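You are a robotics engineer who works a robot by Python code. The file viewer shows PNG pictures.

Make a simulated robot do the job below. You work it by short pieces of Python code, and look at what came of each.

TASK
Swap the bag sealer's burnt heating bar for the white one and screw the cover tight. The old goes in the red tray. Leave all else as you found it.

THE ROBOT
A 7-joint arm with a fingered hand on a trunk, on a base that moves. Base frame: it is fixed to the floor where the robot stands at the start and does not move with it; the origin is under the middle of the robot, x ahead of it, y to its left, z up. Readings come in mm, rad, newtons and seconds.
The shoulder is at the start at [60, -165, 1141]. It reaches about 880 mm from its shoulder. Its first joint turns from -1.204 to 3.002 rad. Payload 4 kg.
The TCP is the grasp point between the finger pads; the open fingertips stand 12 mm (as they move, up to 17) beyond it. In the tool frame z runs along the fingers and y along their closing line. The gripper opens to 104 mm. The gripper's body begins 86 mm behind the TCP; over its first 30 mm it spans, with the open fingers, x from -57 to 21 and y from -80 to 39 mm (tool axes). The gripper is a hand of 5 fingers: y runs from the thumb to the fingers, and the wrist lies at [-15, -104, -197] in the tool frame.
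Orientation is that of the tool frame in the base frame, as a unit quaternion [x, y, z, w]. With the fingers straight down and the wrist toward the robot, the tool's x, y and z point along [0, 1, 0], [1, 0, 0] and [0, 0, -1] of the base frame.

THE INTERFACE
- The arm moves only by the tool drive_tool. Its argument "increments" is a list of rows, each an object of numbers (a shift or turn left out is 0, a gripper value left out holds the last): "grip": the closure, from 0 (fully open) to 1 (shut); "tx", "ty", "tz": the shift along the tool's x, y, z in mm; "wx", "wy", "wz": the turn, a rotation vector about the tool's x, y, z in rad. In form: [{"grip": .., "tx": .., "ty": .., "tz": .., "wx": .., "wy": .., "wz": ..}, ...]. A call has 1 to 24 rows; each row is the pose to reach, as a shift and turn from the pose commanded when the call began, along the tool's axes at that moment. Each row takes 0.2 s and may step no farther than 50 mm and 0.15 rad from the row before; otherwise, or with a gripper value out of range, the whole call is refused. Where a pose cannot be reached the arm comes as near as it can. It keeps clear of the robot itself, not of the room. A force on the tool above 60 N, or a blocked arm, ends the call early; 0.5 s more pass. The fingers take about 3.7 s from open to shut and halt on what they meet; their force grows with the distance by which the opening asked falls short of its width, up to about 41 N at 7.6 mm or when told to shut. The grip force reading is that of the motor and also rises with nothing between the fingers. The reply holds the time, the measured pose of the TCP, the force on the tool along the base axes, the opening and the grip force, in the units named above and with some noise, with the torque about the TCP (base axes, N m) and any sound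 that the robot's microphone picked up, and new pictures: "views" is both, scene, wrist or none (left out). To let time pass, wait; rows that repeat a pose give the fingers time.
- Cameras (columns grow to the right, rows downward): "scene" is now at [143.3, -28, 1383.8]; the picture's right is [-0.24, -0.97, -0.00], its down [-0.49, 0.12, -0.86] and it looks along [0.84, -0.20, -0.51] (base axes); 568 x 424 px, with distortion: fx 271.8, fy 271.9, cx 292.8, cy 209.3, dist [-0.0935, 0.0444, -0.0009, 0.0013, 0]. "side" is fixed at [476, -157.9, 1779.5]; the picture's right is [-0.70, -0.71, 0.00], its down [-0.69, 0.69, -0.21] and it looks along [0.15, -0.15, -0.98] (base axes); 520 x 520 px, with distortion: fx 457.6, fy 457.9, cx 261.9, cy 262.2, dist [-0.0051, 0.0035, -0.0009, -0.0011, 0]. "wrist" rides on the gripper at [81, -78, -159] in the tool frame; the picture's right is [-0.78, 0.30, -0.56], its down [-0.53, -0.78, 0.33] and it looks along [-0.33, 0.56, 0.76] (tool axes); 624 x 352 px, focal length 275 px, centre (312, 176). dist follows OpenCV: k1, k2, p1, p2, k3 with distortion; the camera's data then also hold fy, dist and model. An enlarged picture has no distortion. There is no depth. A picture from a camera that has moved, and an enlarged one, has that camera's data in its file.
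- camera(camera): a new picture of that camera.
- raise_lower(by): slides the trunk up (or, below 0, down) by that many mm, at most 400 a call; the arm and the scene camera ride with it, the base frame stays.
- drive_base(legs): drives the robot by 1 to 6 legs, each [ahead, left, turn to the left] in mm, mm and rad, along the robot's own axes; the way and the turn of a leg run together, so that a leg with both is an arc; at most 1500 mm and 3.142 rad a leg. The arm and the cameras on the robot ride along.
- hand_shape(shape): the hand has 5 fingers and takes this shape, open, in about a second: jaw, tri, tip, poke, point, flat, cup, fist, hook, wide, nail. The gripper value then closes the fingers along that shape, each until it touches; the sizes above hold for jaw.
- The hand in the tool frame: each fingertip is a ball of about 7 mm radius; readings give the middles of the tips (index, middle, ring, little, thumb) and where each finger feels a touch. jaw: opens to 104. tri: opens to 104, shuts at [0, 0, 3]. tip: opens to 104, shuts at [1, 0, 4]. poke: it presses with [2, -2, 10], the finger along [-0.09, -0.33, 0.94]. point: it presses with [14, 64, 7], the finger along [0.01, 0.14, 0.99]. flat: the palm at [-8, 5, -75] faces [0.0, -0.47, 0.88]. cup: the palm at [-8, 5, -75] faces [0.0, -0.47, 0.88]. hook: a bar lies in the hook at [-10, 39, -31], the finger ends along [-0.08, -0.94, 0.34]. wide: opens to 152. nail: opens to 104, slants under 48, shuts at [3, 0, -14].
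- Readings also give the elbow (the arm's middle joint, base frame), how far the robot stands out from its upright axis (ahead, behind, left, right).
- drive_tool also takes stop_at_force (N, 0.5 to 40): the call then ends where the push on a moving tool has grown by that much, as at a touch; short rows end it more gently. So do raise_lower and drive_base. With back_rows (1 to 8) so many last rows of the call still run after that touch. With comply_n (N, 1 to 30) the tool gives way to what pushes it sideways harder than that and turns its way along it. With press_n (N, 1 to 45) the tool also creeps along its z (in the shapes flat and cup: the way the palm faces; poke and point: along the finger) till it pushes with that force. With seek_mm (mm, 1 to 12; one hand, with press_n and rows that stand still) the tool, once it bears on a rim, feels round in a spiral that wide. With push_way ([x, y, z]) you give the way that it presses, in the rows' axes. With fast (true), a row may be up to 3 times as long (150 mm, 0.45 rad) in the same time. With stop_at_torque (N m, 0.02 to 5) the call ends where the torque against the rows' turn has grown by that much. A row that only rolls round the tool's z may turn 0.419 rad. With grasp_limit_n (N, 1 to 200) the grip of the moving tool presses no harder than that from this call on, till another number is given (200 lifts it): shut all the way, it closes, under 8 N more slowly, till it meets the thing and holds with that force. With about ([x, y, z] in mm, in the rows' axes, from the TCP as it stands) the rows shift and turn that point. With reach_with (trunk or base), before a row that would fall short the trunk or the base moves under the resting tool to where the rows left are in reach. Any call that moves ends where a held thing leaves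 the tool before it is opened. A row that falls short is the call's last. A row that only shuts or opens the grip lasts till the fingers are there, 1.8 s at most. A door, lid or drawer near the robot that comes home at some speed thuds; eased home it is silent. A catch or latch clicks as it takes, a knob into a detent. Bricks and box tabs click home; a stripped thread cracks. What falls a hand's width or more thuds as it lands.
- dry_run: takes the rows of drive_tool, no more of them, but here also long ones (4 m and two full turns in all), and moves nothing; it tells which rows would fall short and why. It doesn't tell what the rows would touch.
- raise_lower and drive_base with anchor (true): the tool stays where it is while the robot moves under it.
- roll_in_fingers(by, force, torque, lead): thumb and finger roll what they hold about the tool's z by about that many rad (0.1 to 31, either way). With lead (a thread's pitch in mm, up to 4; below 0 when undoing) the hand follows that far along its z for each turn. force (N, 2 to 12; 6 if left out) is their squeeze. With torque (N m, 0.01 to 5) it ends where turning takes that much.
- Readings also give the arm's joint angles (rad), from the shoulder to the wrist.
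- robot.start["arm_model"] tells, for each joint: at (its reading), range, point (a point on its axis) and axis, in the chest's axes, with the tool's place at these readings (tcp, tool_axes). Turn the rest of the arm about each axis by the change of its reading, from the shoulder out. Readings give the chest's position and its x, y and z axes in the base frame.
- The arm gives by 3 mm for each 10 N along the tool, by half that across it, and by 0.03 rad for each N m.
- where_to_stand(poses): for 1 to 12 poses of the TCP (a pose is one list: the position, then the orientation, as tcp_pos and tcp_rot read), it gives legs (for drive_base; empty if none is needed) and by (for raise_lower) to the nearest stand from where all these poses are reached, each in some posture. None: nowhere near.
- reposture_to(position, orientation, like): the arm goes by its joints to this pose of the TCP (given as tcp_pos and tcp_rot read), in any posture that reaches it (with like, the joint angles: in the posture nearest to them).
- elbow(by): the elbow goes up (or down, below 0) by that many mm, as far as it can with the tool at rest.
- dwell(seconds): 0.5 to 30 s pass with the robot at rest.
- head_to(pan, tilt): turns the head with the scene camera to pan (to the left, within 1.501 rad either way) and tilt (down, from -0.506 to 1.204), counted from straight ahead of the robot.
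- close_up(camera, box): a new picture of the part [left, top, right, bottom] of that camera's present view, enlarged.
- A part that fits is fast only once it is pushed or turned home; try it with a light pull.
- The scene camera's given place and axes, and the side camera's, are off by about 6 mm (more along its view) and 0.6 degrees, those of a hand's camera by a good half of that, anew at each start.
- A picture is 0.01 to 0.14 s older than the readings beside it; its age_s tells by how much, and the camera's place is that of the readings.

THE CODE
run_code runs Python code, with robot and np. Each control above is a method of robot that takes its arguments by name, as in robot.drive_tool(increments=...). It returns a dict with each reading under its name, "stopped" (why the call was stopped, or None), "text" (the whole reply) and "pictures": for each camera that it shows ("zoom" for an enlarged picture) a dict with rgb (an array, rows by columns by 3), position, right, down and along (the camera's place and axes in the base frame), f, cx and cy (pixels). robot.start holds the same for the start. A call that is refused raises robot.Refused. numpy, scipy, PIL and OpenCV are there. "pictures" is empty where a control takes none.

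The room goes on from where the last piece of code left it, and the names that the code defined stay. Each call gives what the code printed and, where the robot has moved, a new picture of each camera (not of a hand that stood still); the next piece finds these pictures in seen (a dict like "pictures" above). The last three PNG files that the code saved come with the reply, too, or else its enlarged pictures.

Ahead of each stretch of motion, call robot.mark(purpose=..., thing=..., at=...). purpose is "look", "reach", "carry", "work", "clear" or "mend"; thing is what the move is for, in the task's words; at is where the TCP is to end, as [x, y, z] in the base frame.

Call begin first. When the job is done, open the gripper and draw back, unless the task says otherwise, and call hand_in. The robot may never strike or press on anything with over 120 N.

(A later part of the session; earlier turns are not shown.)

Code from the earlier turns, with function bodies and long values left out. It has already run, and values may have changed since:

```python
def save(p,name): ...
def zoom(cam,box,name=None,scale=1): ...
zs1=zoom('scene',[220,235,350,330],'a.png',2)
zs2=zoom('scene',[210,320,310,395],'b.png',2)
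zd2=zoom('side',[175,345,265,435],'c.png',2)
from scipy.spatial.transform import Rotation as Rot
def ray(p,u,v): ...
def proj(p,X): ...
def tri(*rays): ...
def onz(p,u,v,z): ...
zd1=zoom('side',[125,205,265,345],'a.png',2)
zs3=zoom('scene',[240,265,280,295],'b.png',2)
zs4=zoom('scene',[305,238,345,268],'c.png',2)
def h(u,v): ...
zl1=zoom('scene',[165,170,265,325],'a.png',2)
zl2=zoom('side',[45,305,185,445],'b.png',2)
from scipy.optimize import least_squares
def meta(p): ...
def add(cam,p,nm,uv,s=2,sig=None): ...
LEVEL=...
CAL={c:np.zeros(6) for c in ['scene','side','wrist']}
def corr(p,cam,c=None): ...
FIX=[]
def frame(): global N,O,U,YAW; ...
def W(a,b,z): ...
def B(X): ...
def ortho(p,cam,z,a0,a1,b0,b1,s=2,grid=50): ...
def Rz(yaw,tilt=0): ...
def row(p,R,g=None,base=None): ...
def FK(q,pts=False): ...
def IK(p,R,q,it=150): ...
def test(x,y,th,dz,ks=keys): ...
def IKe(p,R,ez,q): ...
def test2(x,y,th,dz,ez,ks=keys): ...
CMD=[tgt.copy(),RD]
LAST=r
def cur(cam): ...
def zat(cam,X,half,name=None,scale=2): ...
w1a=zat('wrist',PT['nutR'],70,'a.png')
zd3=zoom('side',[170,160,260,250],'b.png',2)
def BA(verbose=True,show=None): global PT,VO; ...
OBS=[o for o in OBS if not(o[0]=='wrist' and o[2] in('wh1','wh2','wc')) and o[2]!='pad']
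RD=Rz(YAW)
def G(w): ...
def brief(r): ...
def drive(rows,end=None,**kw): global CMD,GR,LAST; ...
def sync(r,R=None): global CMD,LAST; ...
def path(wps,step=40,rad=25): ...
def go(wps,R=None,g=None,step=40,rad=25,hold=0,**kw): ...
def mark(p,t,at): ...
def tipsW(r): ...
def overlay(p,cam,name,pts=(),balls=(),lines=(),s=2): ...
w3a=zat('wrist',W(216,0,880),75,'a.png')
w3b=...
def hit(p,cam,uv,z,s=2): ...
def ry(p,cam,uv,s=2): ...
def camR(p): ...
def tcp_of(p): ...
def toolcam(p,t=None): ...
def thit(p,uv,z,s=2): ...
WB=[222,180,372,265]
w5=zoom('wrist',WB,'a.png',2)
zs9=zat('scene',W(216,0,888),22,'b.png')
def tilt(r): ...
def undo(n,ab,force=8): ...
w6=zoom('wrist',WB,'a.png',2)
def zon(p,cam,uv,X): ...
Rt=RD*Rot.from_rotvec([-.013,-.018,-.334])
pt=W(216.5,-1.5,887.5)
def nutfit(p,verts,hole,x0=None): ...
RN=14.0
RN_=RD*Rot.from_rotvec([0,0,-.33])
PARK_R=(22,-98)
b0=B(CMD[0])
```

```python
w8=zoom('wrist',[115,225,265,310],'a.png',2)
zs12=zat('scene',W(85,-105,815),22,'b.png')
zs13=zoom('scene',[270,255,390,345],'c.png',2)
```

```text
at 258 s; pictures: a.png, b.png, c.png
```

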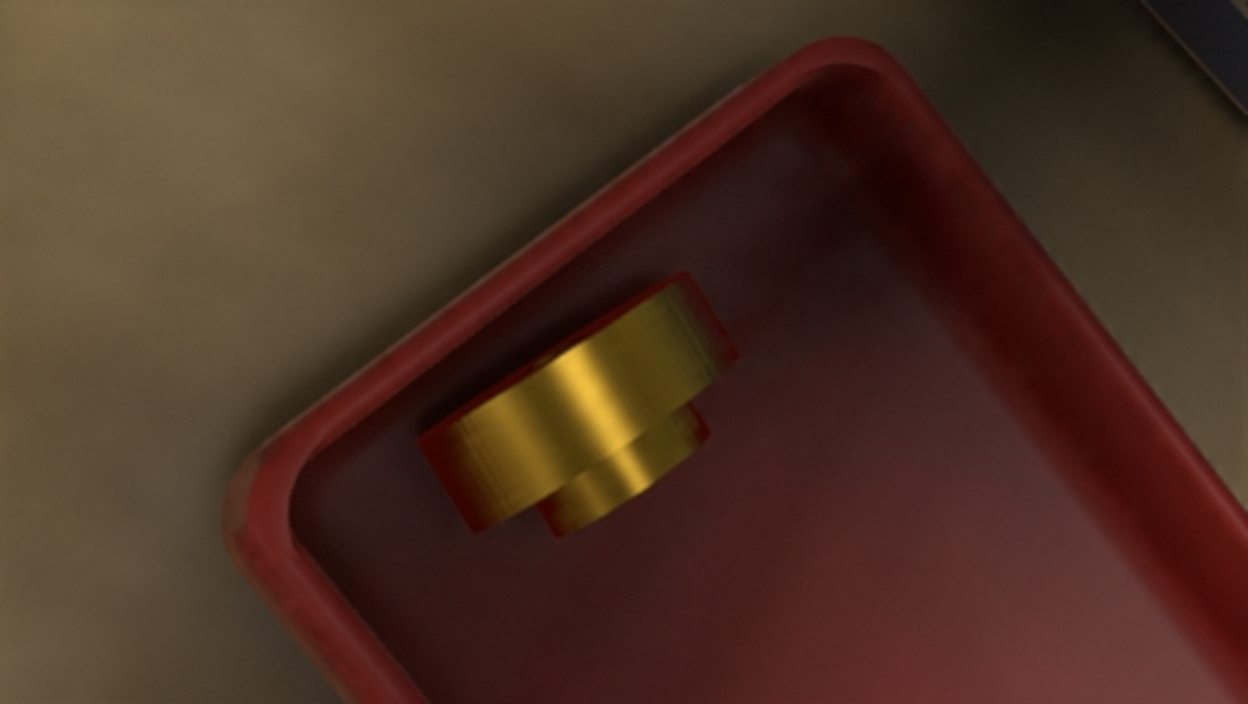

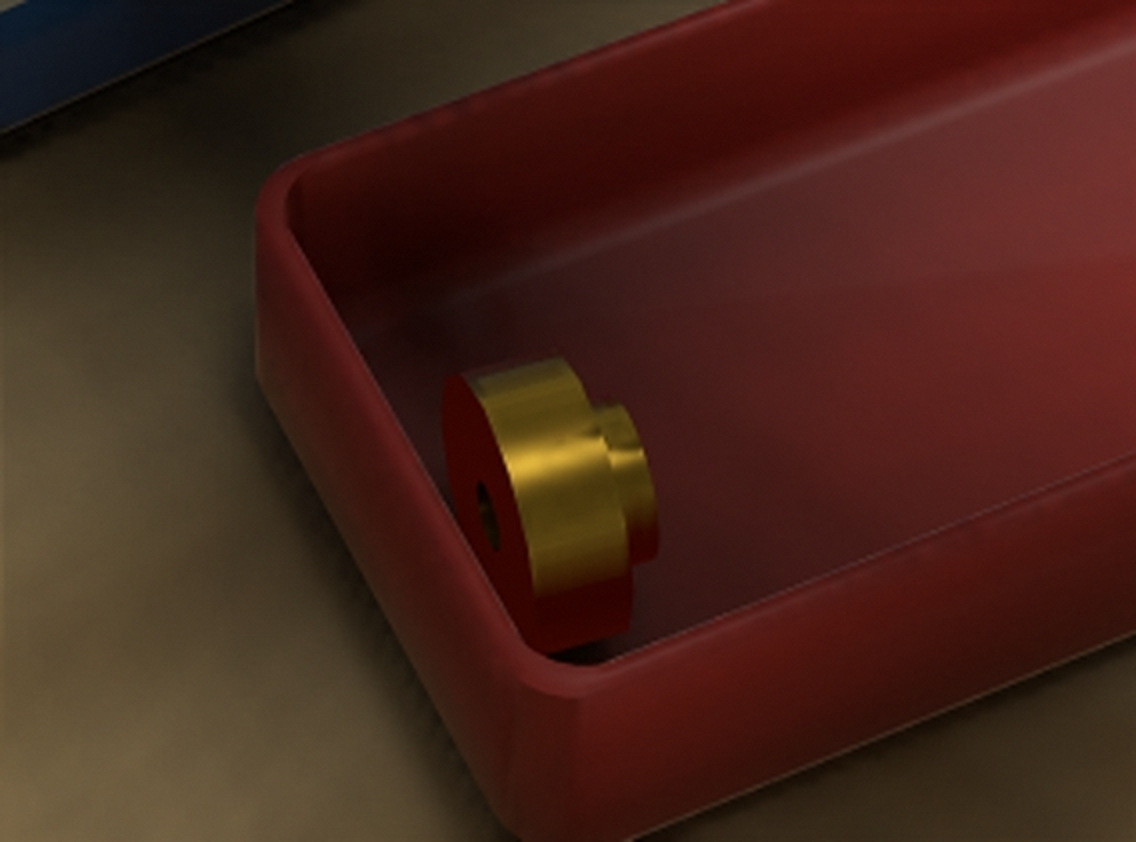

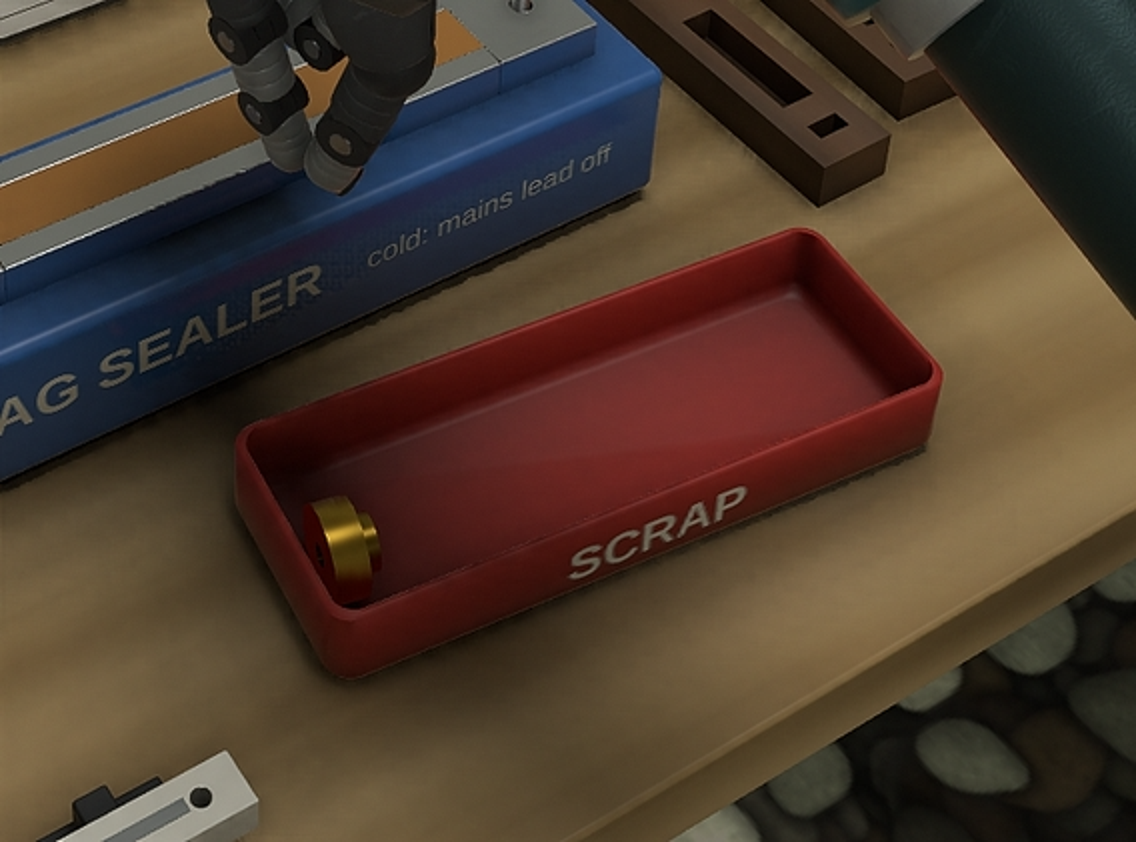

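```python
print('tray',[hit(zs13,'scene',uv,828).round(1) for uv in [(240,430),(343,618),(940,372),(806,229)]])
print('tray w',[hit(w8,'wrist',uv,828).round(1) for uv in [(860,45),(245,490),(580,230),(580,270),(330,580),(900,130)]])
X,e=tri(ry(zs12,'scene',(488,516)),ry(w8,'wrist',(549,356)));print('top centre',B(X),e)
for z in (814,817): print([hit(w8,'wrist',uv,z).round(1) for uv in [(418,438),(688,271),(739,354),(475,534),(556,538),(711,432)]])
def nutlines(c,ax,ph=0):
    ax=np.array(ax,float);ax/=np.linalg.norm(ax);e1=np.cross(ax,[0,0,1.]) if abs(ax[2])<.9 else np.cross(ax,[1.,0,0]);e1/=np.linalg.norm(e1);e2=np.cross(ax,e1)
    t=np.linspace(0,2*np.pi,25)[:,None]+ph
    return [c+ax*d+rr*(np.cos(t)*e1+np.sin(t)*e2) for d,rr in((0,14),(0,3.2),(10,14),(15,8))]
ax=np.cos(-.2)*U+np.sin(-.2)*N
overlay(w8,'wrist','a.png',lines=nutlines(X,ax));overlay(zs12,'scene','b.png',lines=nutlines(X,ax))
```

```text
tray [array([ 68.8, -72.6, 828. ]), array([  61.1, -138.8,  828. ]), array([ 254.5, -156.8,  828. ]), array([259.4, -94.1, 828. ])]
tray w [array([ 66.7, -74.9, 828. ]), array([  58.3, -138.8,  828. ]), array([  61.3, -106.1,  828. ]), array([  64. , -108.5,  828. ]), array([  69. , -139.3,  828. ]), array([ 76., -78., 828.])]
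top centre [  68.923 -114.409  820.827] [0.47, 0.47]
[array([  66.2, -125.5,  814. ]), array([ 72.6, -98.6, 814. ]), array([  82.4, -100.6,  814. ]), array([  76.6, -127.8,  814. ]), array([  82.3, -123.5,  814. ]), array([  86. , -107.5,  814. ])]
[array([  66. , -125.9,  817. ]), array([ 72.3, -99.3, 817. ]), array([  82. , -101.3,  817. ]), array([  76.2, -128.2,  817. ]), array([  81.9, -123.9,  817. ]), array([  85.5, -108.1,  817. ])]
at 258 s; pictures: a.png, b.png
```

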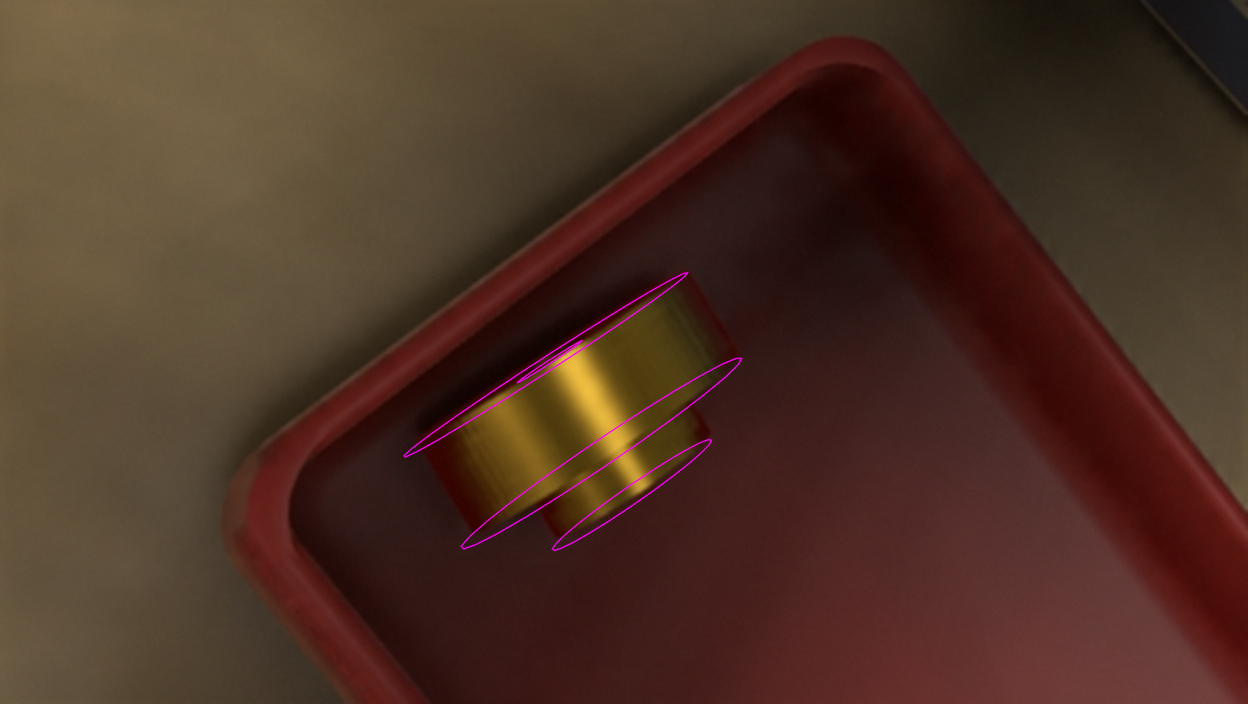

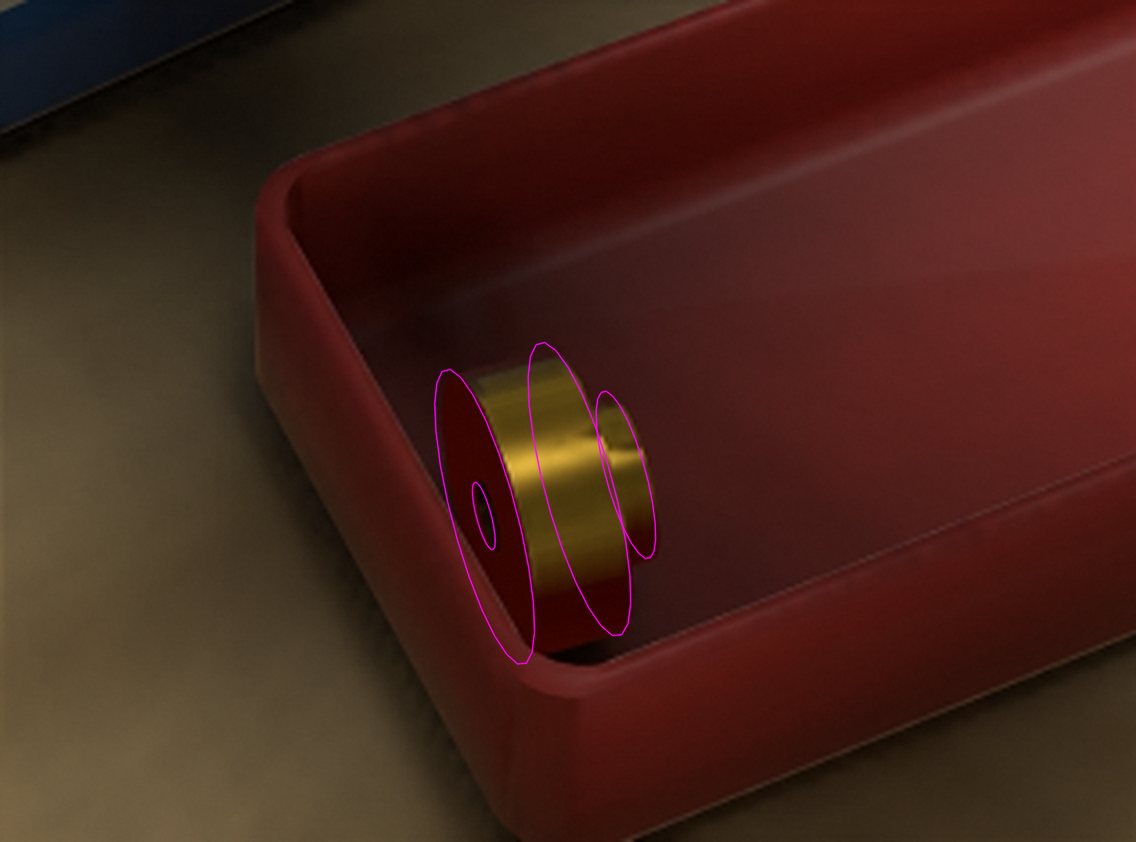

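```python
def go(wps,R=None,g=None,step=40,rad=25,hold=0,**kw):
    R=CMD[1] if R is None else R
    dw=(CMD[1].inv()*R).as_rotvec()
    while True:
        ps,e=path(wps,step,rad)
        if np.diff(np.r_[0,e]).max()*np.linalg.norm(dw)<0.13 or len(ps)>=24: break
        step*=.9
    rows=[row(p,CMD[1]*Rot.from_rotvec(dw*k),g) for p,k in zip(ps,e)]
    rows+=[dict(rows[-1]) for _ in range(min(hold,24-len(rows)))]
    return drive(rows,(ps[-1],R),**kw)
def RY(t): return RD*Rot.from_rotvec([0,0,t])
sync(LAST)
RT=RY(-1.45);IT=np.array([0.5,37,4.])
p=W(55,-111,846)-RT.apply(IT)
mark('mend','dropped right thumb nut in the tray',p)
r=go([p+[0,8,35],p],RT,G(60),step=12,grasp_limit_n=6)
w9=zat('wrist',W(68,-113,828),75,'a.png')
zs14=zat('scene',W(72,-113,828),20,'b.png')
print(B(tipsW(r)[0]))
```

```text
t 261.0 B [  93.5 -115.3  849.6] rot [-0.003  0.007 -1.456] F [-0.1 -0.1  0.8] T [-0.01, 0.01, 0.0] w 58.3 gf 0.1 tips [-0.5, 36.4, 4.0] [0.2, -38.2, 2.9] stop None
    joints allow a turn about the tool's z of: [2.618, -1.745]
[  57.349 -110.603  845.828]
at 261 s; pictures: scene, wrist, side, a.png, b.png
```

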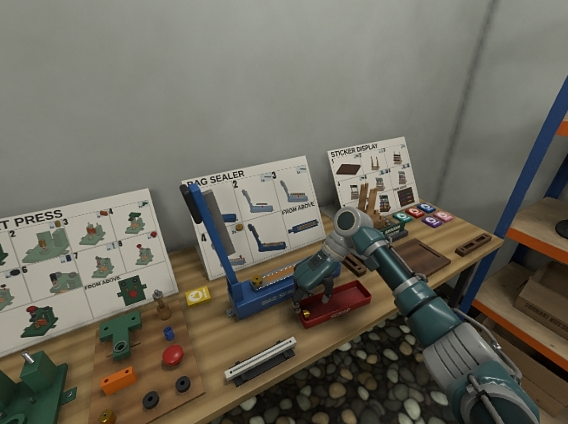

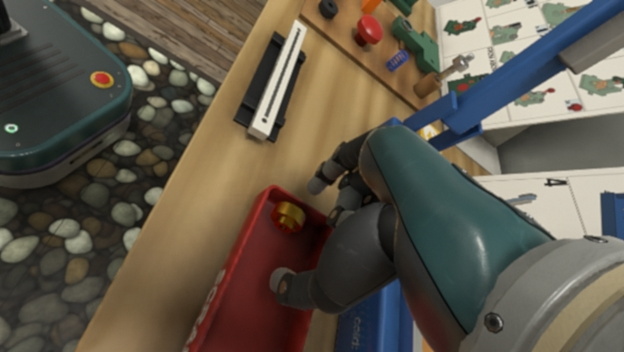

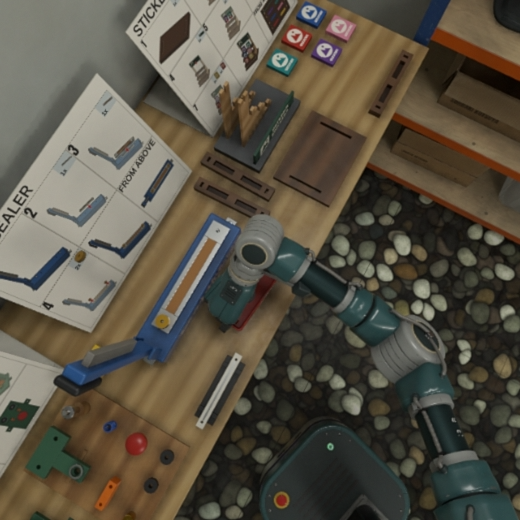

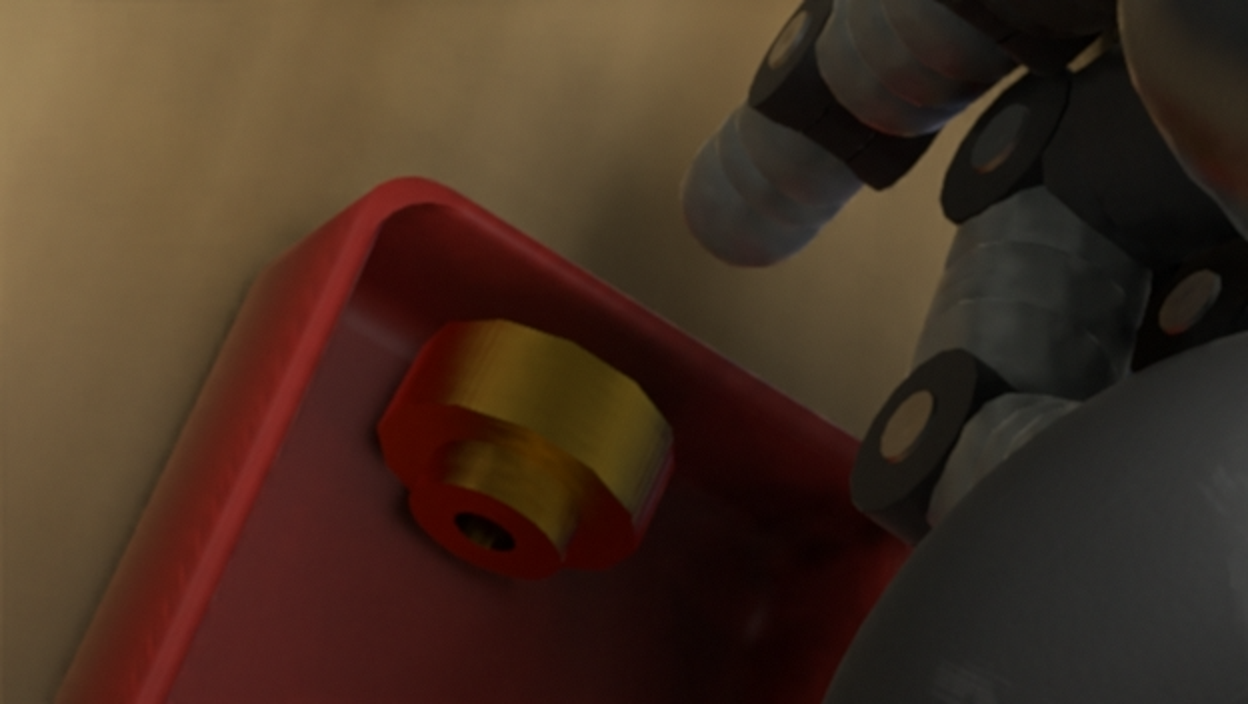

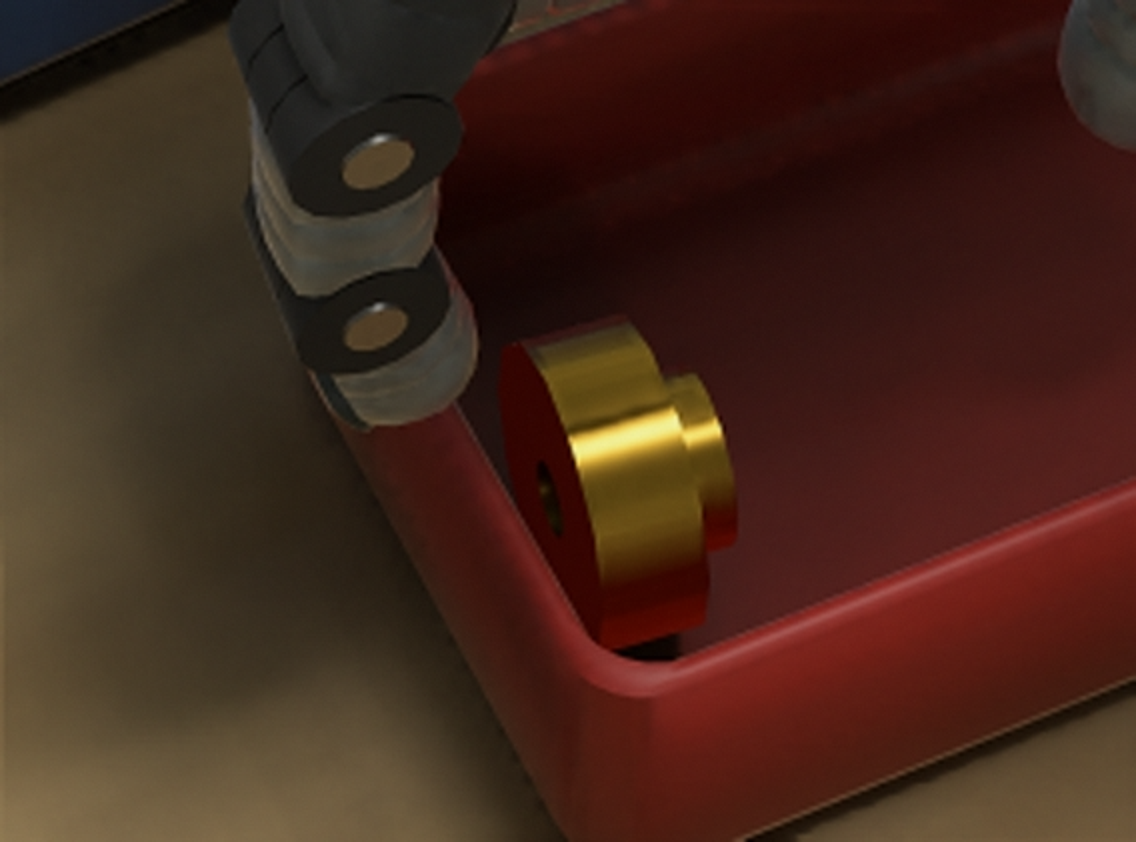

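```python
w9b=zoom('wrist',[160,10,400,145],'a.png',2)
print('tip',B(tri(ry(w9,'wrist',(752,196)),ry(zs14,'scene',(400,350)))[0]))
ax=np.cos(-.24)*U+np.sin(-.24)*N
def f(x):
    c=x[:3];ax=np.cos(x[3])*U+np.sin(x[3])*N;r=[]
    for p,cam,uv,d in [(zs14,'scene',(550,498),0),(w9,'wrist',(485,531),15),(w8,'wrist',(552,355),0),(w8,'wrist',(633,485),15)]:
        o,dd=ry(p,cam,uv);r+=list(np.cross(c+ax*d-o,dd))
    return np.r_[r,(x[3]+.24)*100]
s=least_squares(f,np.r_[W(69,-114,818),-.24]);print(B(s.x[:3]),s.x[3],s.fun)
rim=[np.array([W(a,b,z) for a,b in[(67,-74),(60,-140),(254,-159)]]) for z in (828,)]
overlay(w9,'wrist','b.png',balls=tipsW(LAST)[[0]],lines=nutlines(s.x[:3],ax)+rim);overlay(zs14,'scene','c.png',balls=tipsW(LAST)[[0]],lines=nutlines(s.x[:3],ax)+rim)
```

```text
tip [  55.704 -111.648  844.947]
[  70.052 -112.721  816.179] -0.24040400268120118 [-0.728 -1.113 -0.288 -1.087  0.359 -0.174  0.835  0.575  0.147  0.866  0.047  0.171 -0.04 ]
at 261 s; pictures: a.png, b.png, c.png
```

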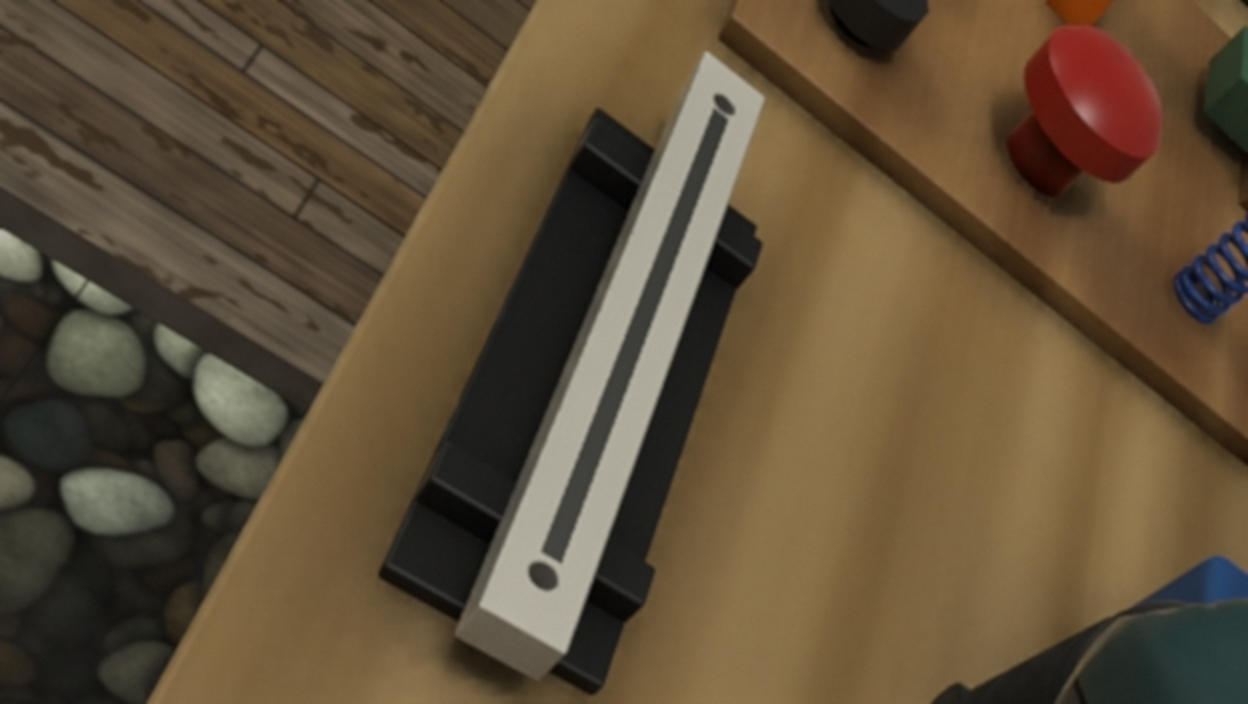

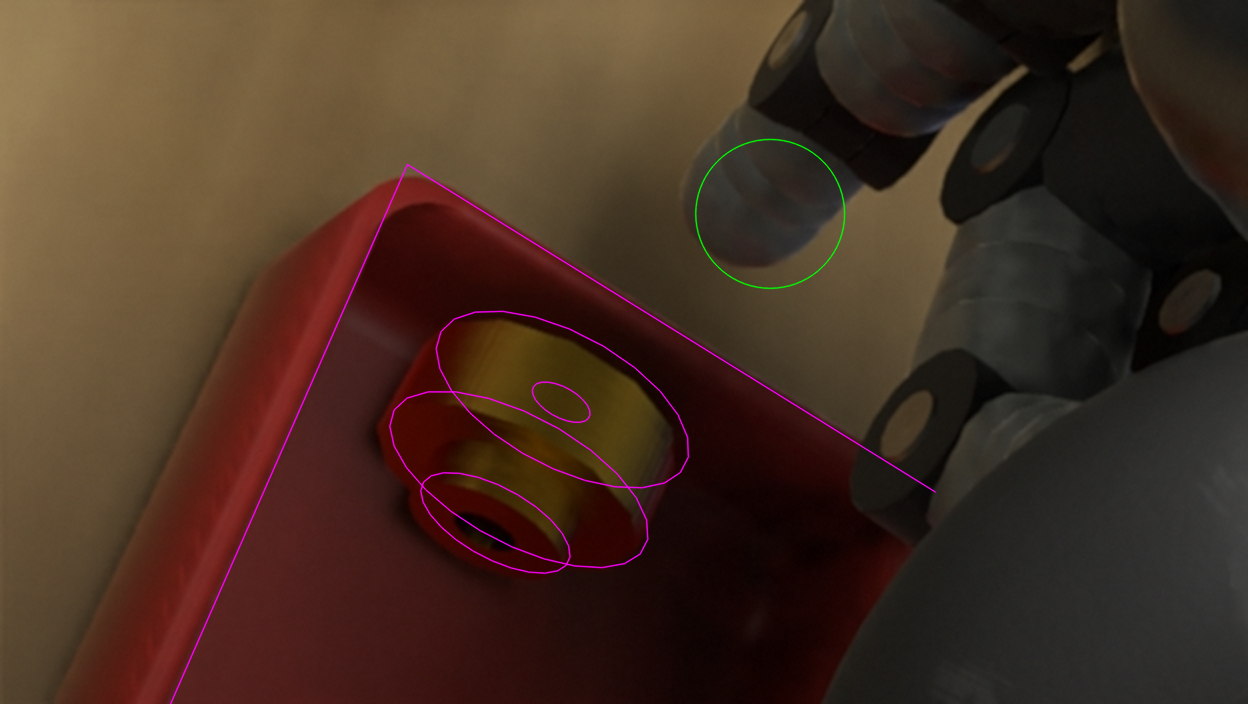

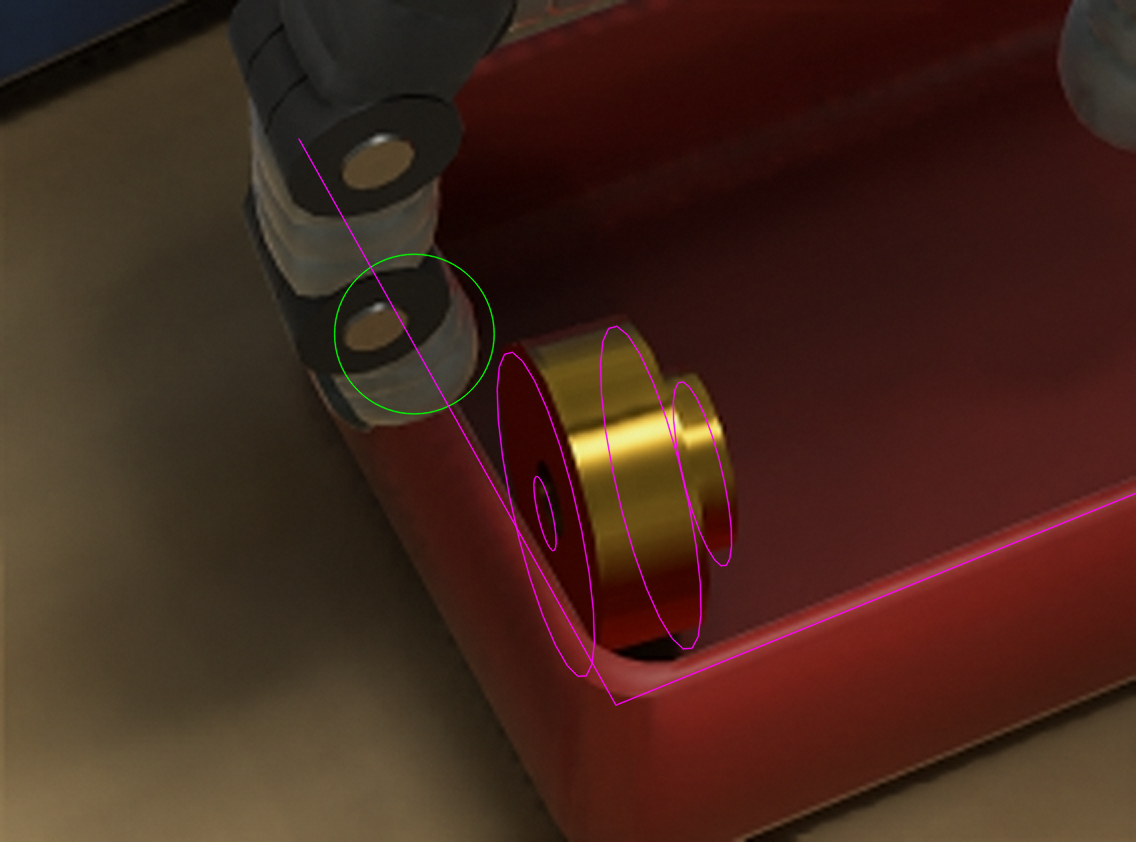

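```python
import inspect
for nm,a in [('holeR',(543,575)),('holeL',(724,104)),('c1',(564,653)),('c2',(479,607)),('c3',(764,99)),('c4',(707,52))]: add('wrist',w9b,nm,a)
add('wrist',w9,'i9',(752,196),sig=2);add('scene',zs14,'i9',(400,350),sig=2)
for k in range(3): FIX.append(('i9',np.eye(3)[k],W(56.2,-110.6,846)[k],0.8))
add('wrist',w9,'rimc',(402,208),sig=3);add('scene',zs14,'rimc',(612,655),sig=3);add('wrist',w8,'rimc',(289,505),sig=3)
add('wrist',w9,'ncol',(485,531),sig=1);add('wrist',w8,'ncol',(633,485),sig=2)
add('scene',zs14,'ntop',(550,498),sig=1);add('wrist',w8,'ntop',(552,355),sig=2)
for p,l in [(w3a,[('nutR',(628,339)),('seamRb',(416,68)),('seamRf',(244,461))]),(w3b,[('seamRb',(409,76)),('seamRf',(236,470))]),(w5,[('seamRb',(530,121)),('seamRf',(258,402))]),(w6,[('seamRb',(517,143)),('seamRf',(250,425))])]:
    for nm,a in l: add('wrist',p,nm,a,sig=1)
def BA(verbose=True,show=None):
    global PT,VO
    names=sorted({o[2] for o in OBS})
    names=[n for n in names if len({tuple(o[1]['position']) for o in OBS if o[2]==n})>1]
    obs=[o for o in OBS if o[2] in names]
    X0=[PT[n] if n in PT else tri(*[ray(corr(o[1],o[0]),*o[3]) for o in obs if o[2]==n])[0] for n in names]
    cams=['scene','side','wrist']
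    views=sorted({(o[0],)+tuple(o[1]['position']) for o in obs})
    ci=np.array([cams.index(o[0]) for o in obs]);vi=np.array([views.index((o[0],)+tuple(o[1]['position'])) for o in obs]);ni=np.array([names.index(o[2]) for o in obs])
    RR=Rot.from_matrix([np.stack([o[1]['right'],o[1]['down'],o[1]['along']],1) for o in obs]);PP=np.array([o[1]['position'] for o in obs])
    F=np.array([o[1]['f'] for o in obs]);XY=np.array([(o[3]-[o[1]['cx'],o[1]['cy']])/o[1]['f'] for o in obs])
    D0=np.linalg.norm(np.array(X0)[ni]-PP,axis=1)
    SG=np.hypot(np.array([o[4] or 0.6 for o in obs])/F,0.1/D0)
    nv=len(views);nn=len(names)
    vs=np.array([{'wrist':[.8]*3+[.002]*3,'scene':[.3]*3+[.0007]*3,'side':[.01]*3+[1e-5]*3}[v[0]] for v in views])
    cs=np.array([k*np.array([3.5,3.5,6,.0065,.0065,.0065]) for k in (1,1,.6)])
    def res(x,det=False):
        C=x[:18].reshape(3,6);P=x[18:18+3*nn].reshape(-1,3);V=x[18+3*nn:].reshape(-1,6)
        c=C[ci]+V[vi]
        Y=Rot.from_rotvec(c[:,3:]).inv().apply(RR.inv().apply(P[ni]-PP)-c[:,:3])
        e=Y[:,:2]/Y[:,2:]-XY
        if det: return e*D0[:,None]
        r=[(e/SG[:,None]).ravel(),(C/cs).ravel(),(V/vs).ravel()]
        for L in LEVEL:
            z=np.array([P[names.index(n)][2] for n in L if n in names])
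            if len(z)>1: r.append((z-z.mean())/0.2)
        for n,dv,val,s in FIX:
            if n in names: r.append([(P[names.index(n)]@dv-val)/s])
        return np.concatenate(r)
    x0=np.concatenate([CAL[c] for c in cams]+X0+[np.zeros(6*nv)])
    sol=least_squares(res,x0,x_scale=np.concatenate([cs.ravel(),np.ones(3*nn),vs.ravel()]))
    for i,c in enumerate(cams): CAL[c]=sol.x[6*i:6*i+6]
    PT=dict(zip(names,sol.x[18:18+3*nn].reshape(-1,3)));VO=dict(zip(views,sol.x[18+3*nn:].reshape(-1,6)))
    sd=np.sqrt(np.diag(np.linalg.inv(sol.jac.T@sol.jac)))
    if verbose:
        print('cost',sol.cost,len(sol.fun)-len(x0))
        for i,c in enumerate(cams): print(c,CAL[c][:3],np.degrees(CAL[c][3:]),'sd',sd[6*i:6*i+3],np.degrees(sd[6*i+3:6*i+6]))
        for i,n in enumerate(names):
            if show is None or n in show: print(n,B(PT[n]).round(1),sd[18+3*i:21+3*i].round(1))
        print([(o[0],o[2],e.round(2)) for o,e in zip(obs,res(sol.x,True)) if np.abs(e).max()>0.5])
BA()
```

```text
cost 30.797701903340442 140
scene [ 4.637 -1.317  8.883] [0.201 0.082 0.208] sd [1.376 1.749 1.952] [0.132 0.113 0.101]
side [-1.441  3.629 -8.25 ] [-0.137 -0.11  -0.004] sd [2.275 2.291 2.464] [0.137 0.137 0.121]
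wrist [ 3.719 -1.449 -1.741] [-0.018  0.212  0.168] sd [0.632 0.661 0.97 ] [0.113 0.106 0.123]
boardBL [-96.  136.  805.6] [1.2 1.1 1.8]
c1 [  17.7 -153.9  823.9] [0.7 0.6 0.9]
c2 [  17.9 -169.3  823.8] [0.7 0.6 0.9]
c3 [-145.5 -155.1  823.8] [0.9 1.  0.9]
c4 [-145.3 -170.6  823.9] [0.9 1.  0.9]
covLback [-15.   18.7 868.1] [0.8 0.7 0.8]
covLfront [-14.5 -20.4 868.1] [0.7 0.7 0.8]
covRback [231.9  19.3 868.1] [0.7 0.5 0.8]
covRfront [231.7 -20.2 868.1] [0.6 0.5 0.8]
holeL [-133.6 -162.7  824. ] [0.9 0.9 0.9]
holeR [   6.  -161.7  824. ] [0.7 0.6 0.9]
i2 [215.1  29.1 898.7] [0.6 0.5 0.7]
i9 [  56.  -111.1  845.8] [0.6 0.6 0.7]
ncol [  85.5 -115.4  817.1] [0.6 0.7 1.3]
ntop [  71.  -112.8  818.1] [0.8 0.6 1.4]
nutL [  1.   -0.7 883.2] [0.7 0.7 0.8]
nutR [216.1  -0.5 883.3] [0.6 0.5 0.8]
pintop [-231.    64.   899.7] [1.2 1.3 1.3]
rimc [  63.4 -136.5  827.9] [0.7 0.6 1.1]
seamLb [ 22.9  18.9 868.1] [0.7 0.6 0.8]
seamLf [ 23.1 -20.2 868.1] [0.7 0.6 0.8]
seamRb [194.3  19.2 868.1] [0.7 0.5 0.8]
seamRf [194.5 -20.  868.1] [0.6 0.5 0.8]
t2 [215.2 -29.6 899.3] [0.6 0.6 0.7]
wc [316.3 111.  817.8] [1.1 0.8 1.2]
wh1 [307.8 100.2 817.9] [1.1 0.7 1.2]
wh2 [295.6  99.9 817.8] [1.1 0.7 1.2]
yel [-111.3  112.1  812.3] [1.2 1.1 1.7]
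[('wrist', 'c2', array([ 0.47, -0.56])), ('wrist', 'nutR', array([0.17, 0.57])), ('wrist', 't2', array([0.05, 0.72])), ('wrist', 'rimc', array([ 0.7 , -0.04])), ('scene', 'rimc', array([0.91, 0.52]))]
at 261 s; pictures: none, as the robot has not moved
```

```python
off=CMD[0]-W(56,-111.1,845.8)
tp=[(58,-110.8,842),(60,-110.6,838.5),(62,-110.6,836.2),(65,-111.3,835.5),(68,-112,835.5),(71,-112.8,836),(74,-113.5,836.4),(77,-114.2,836.7),(81,-115.2,836.7),(85,-116.2,836.7)]
ps=[W(*t)+off for t in tp]
mark('mend','tip the dropped thumb nut upright',ps[-1])
r=drive([row(p,RT) for p in ps],(ps[-1],RT),stop_at_force=8)
w10=zat('wrist',W(90,-116,820),75,'a.png')
zs15=zat('scene',W(90,-116,820),20,'b.png')
```

```text
t 263.6 B [ 122.1 -120.3  842.6] rot [-0.004  0.006 -1.454] F [-0.3  0.9  1.9] T [0.08, 0.0, 0.01] w 64.4 gf 0.1 tips [-0.5, 36.4, 4.0] [-0.6, -38.3, 3.9] stop None
    touch: [[-0.4, 40.0, 10.7], -, -, -, -]
    joints allow a turn about the tool's z of: [2.793, -1.571]
at 264 s; pictures: scene, wrist, side, a.png, b.png
```

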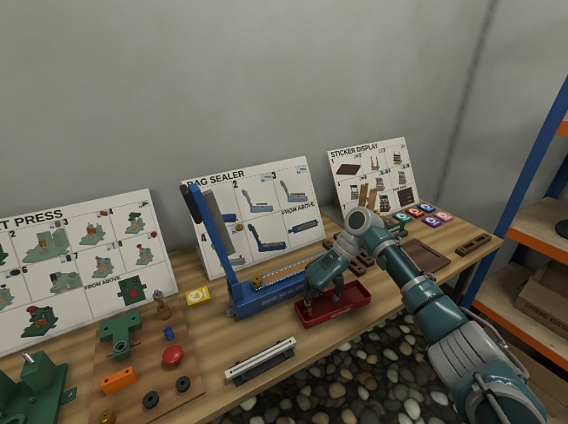

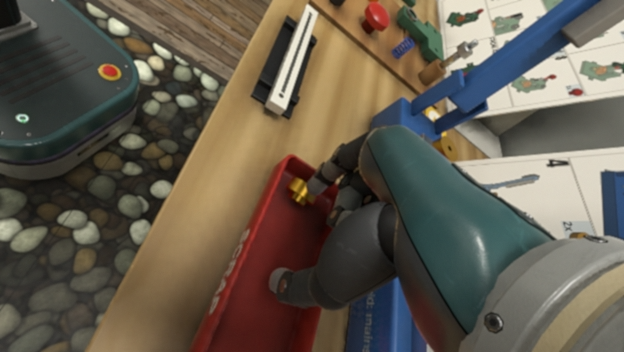

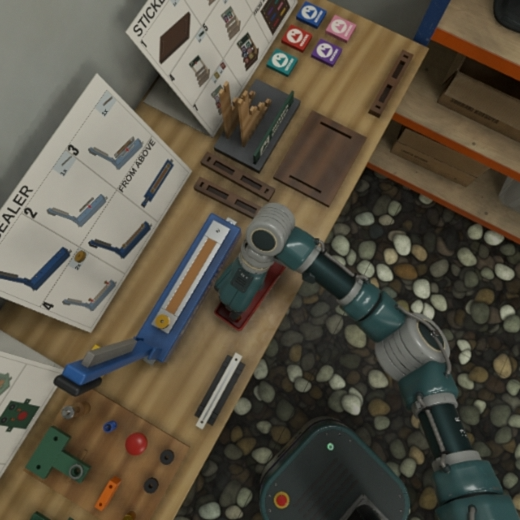

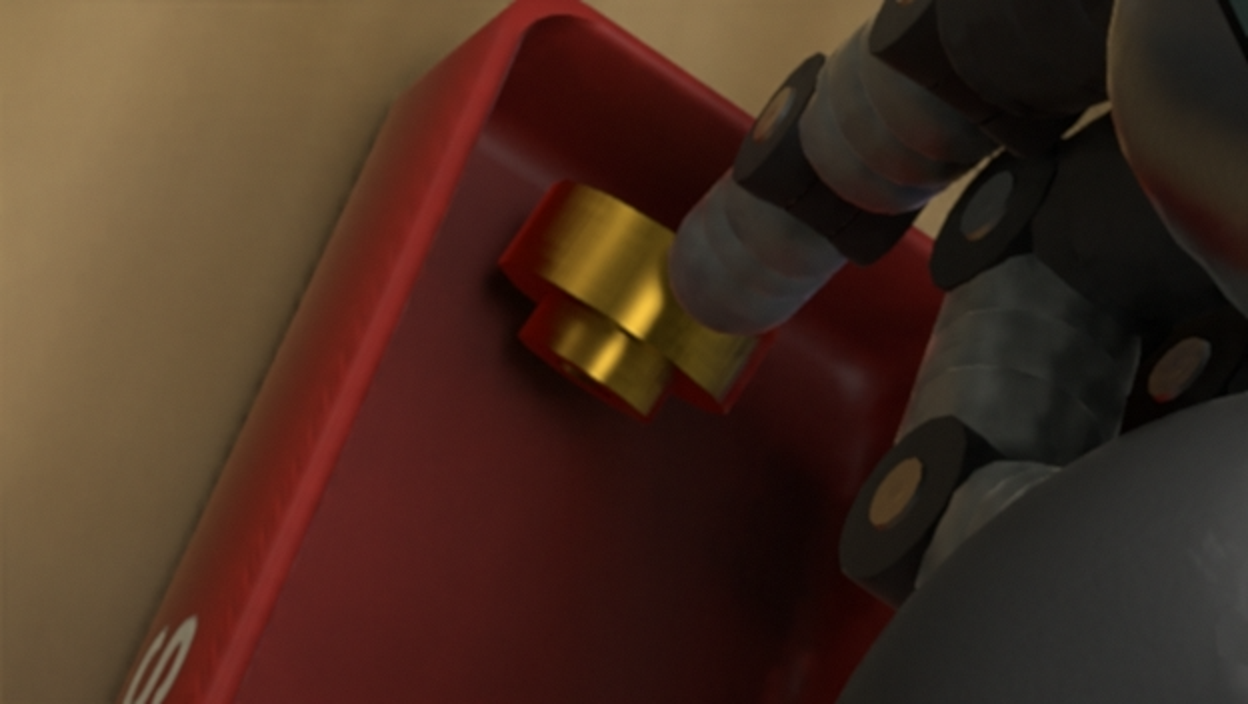

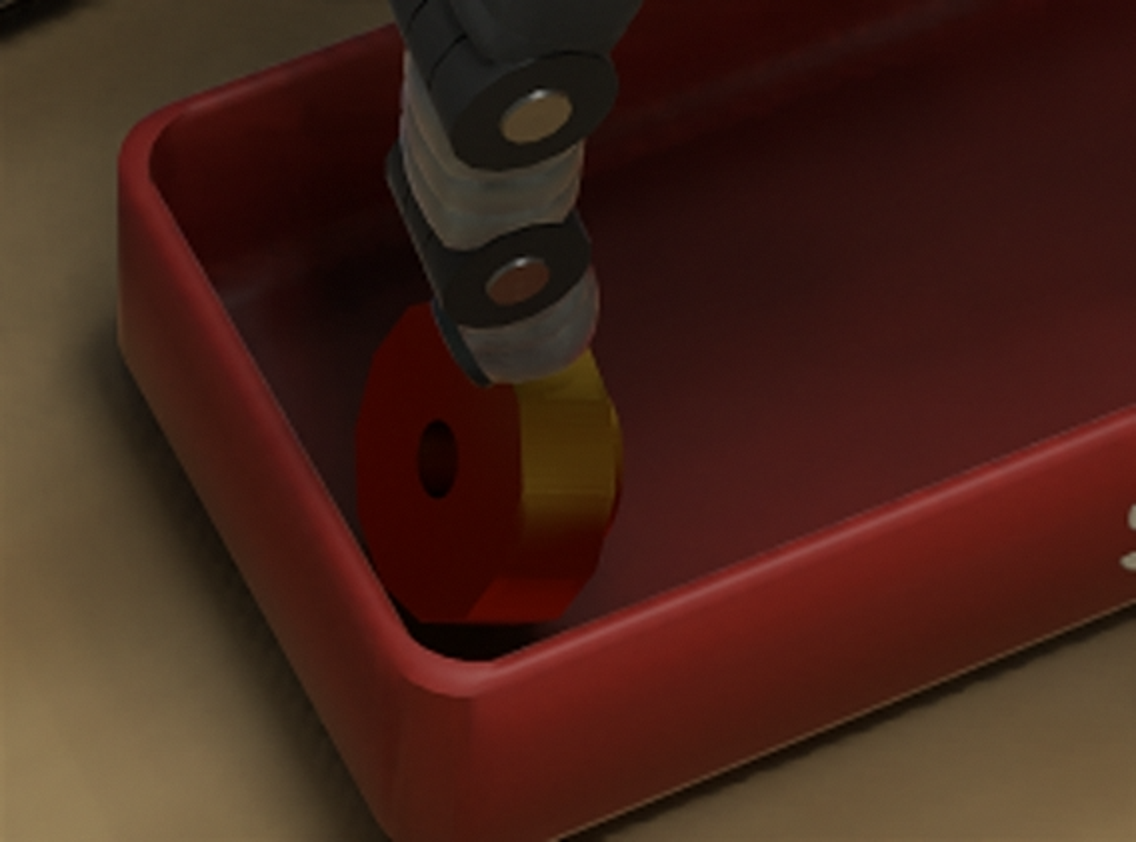

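```python
ps=[W(*t)+off for t in [(92,-118,838),(99,-119.6,841)]]
r=drive([row(p,RT) for p in ps],(ps[-1],RT))
w10=zat('wrist',W(95,-118,820),75,'a.png')
zs15=zat('scene',W(95,-118,820),20,'b.png')
```

```text
t 264.6 B [ 135.8 -124.   845. ] rot [-0.003  0.007 -1.454] F [-0.1  0.   0.1] T [-0.01, -0.06, 0.03] w 61.2 gf 0.1 tips [-0.5, 36.4, 4.0] [-0.6, -38.3, 3.9] stop None
    joints allow a turn about the tool's z of: [2.793, -1.571]
at 265 s; pictures: scene, wrist, side, a.png, b.png
```

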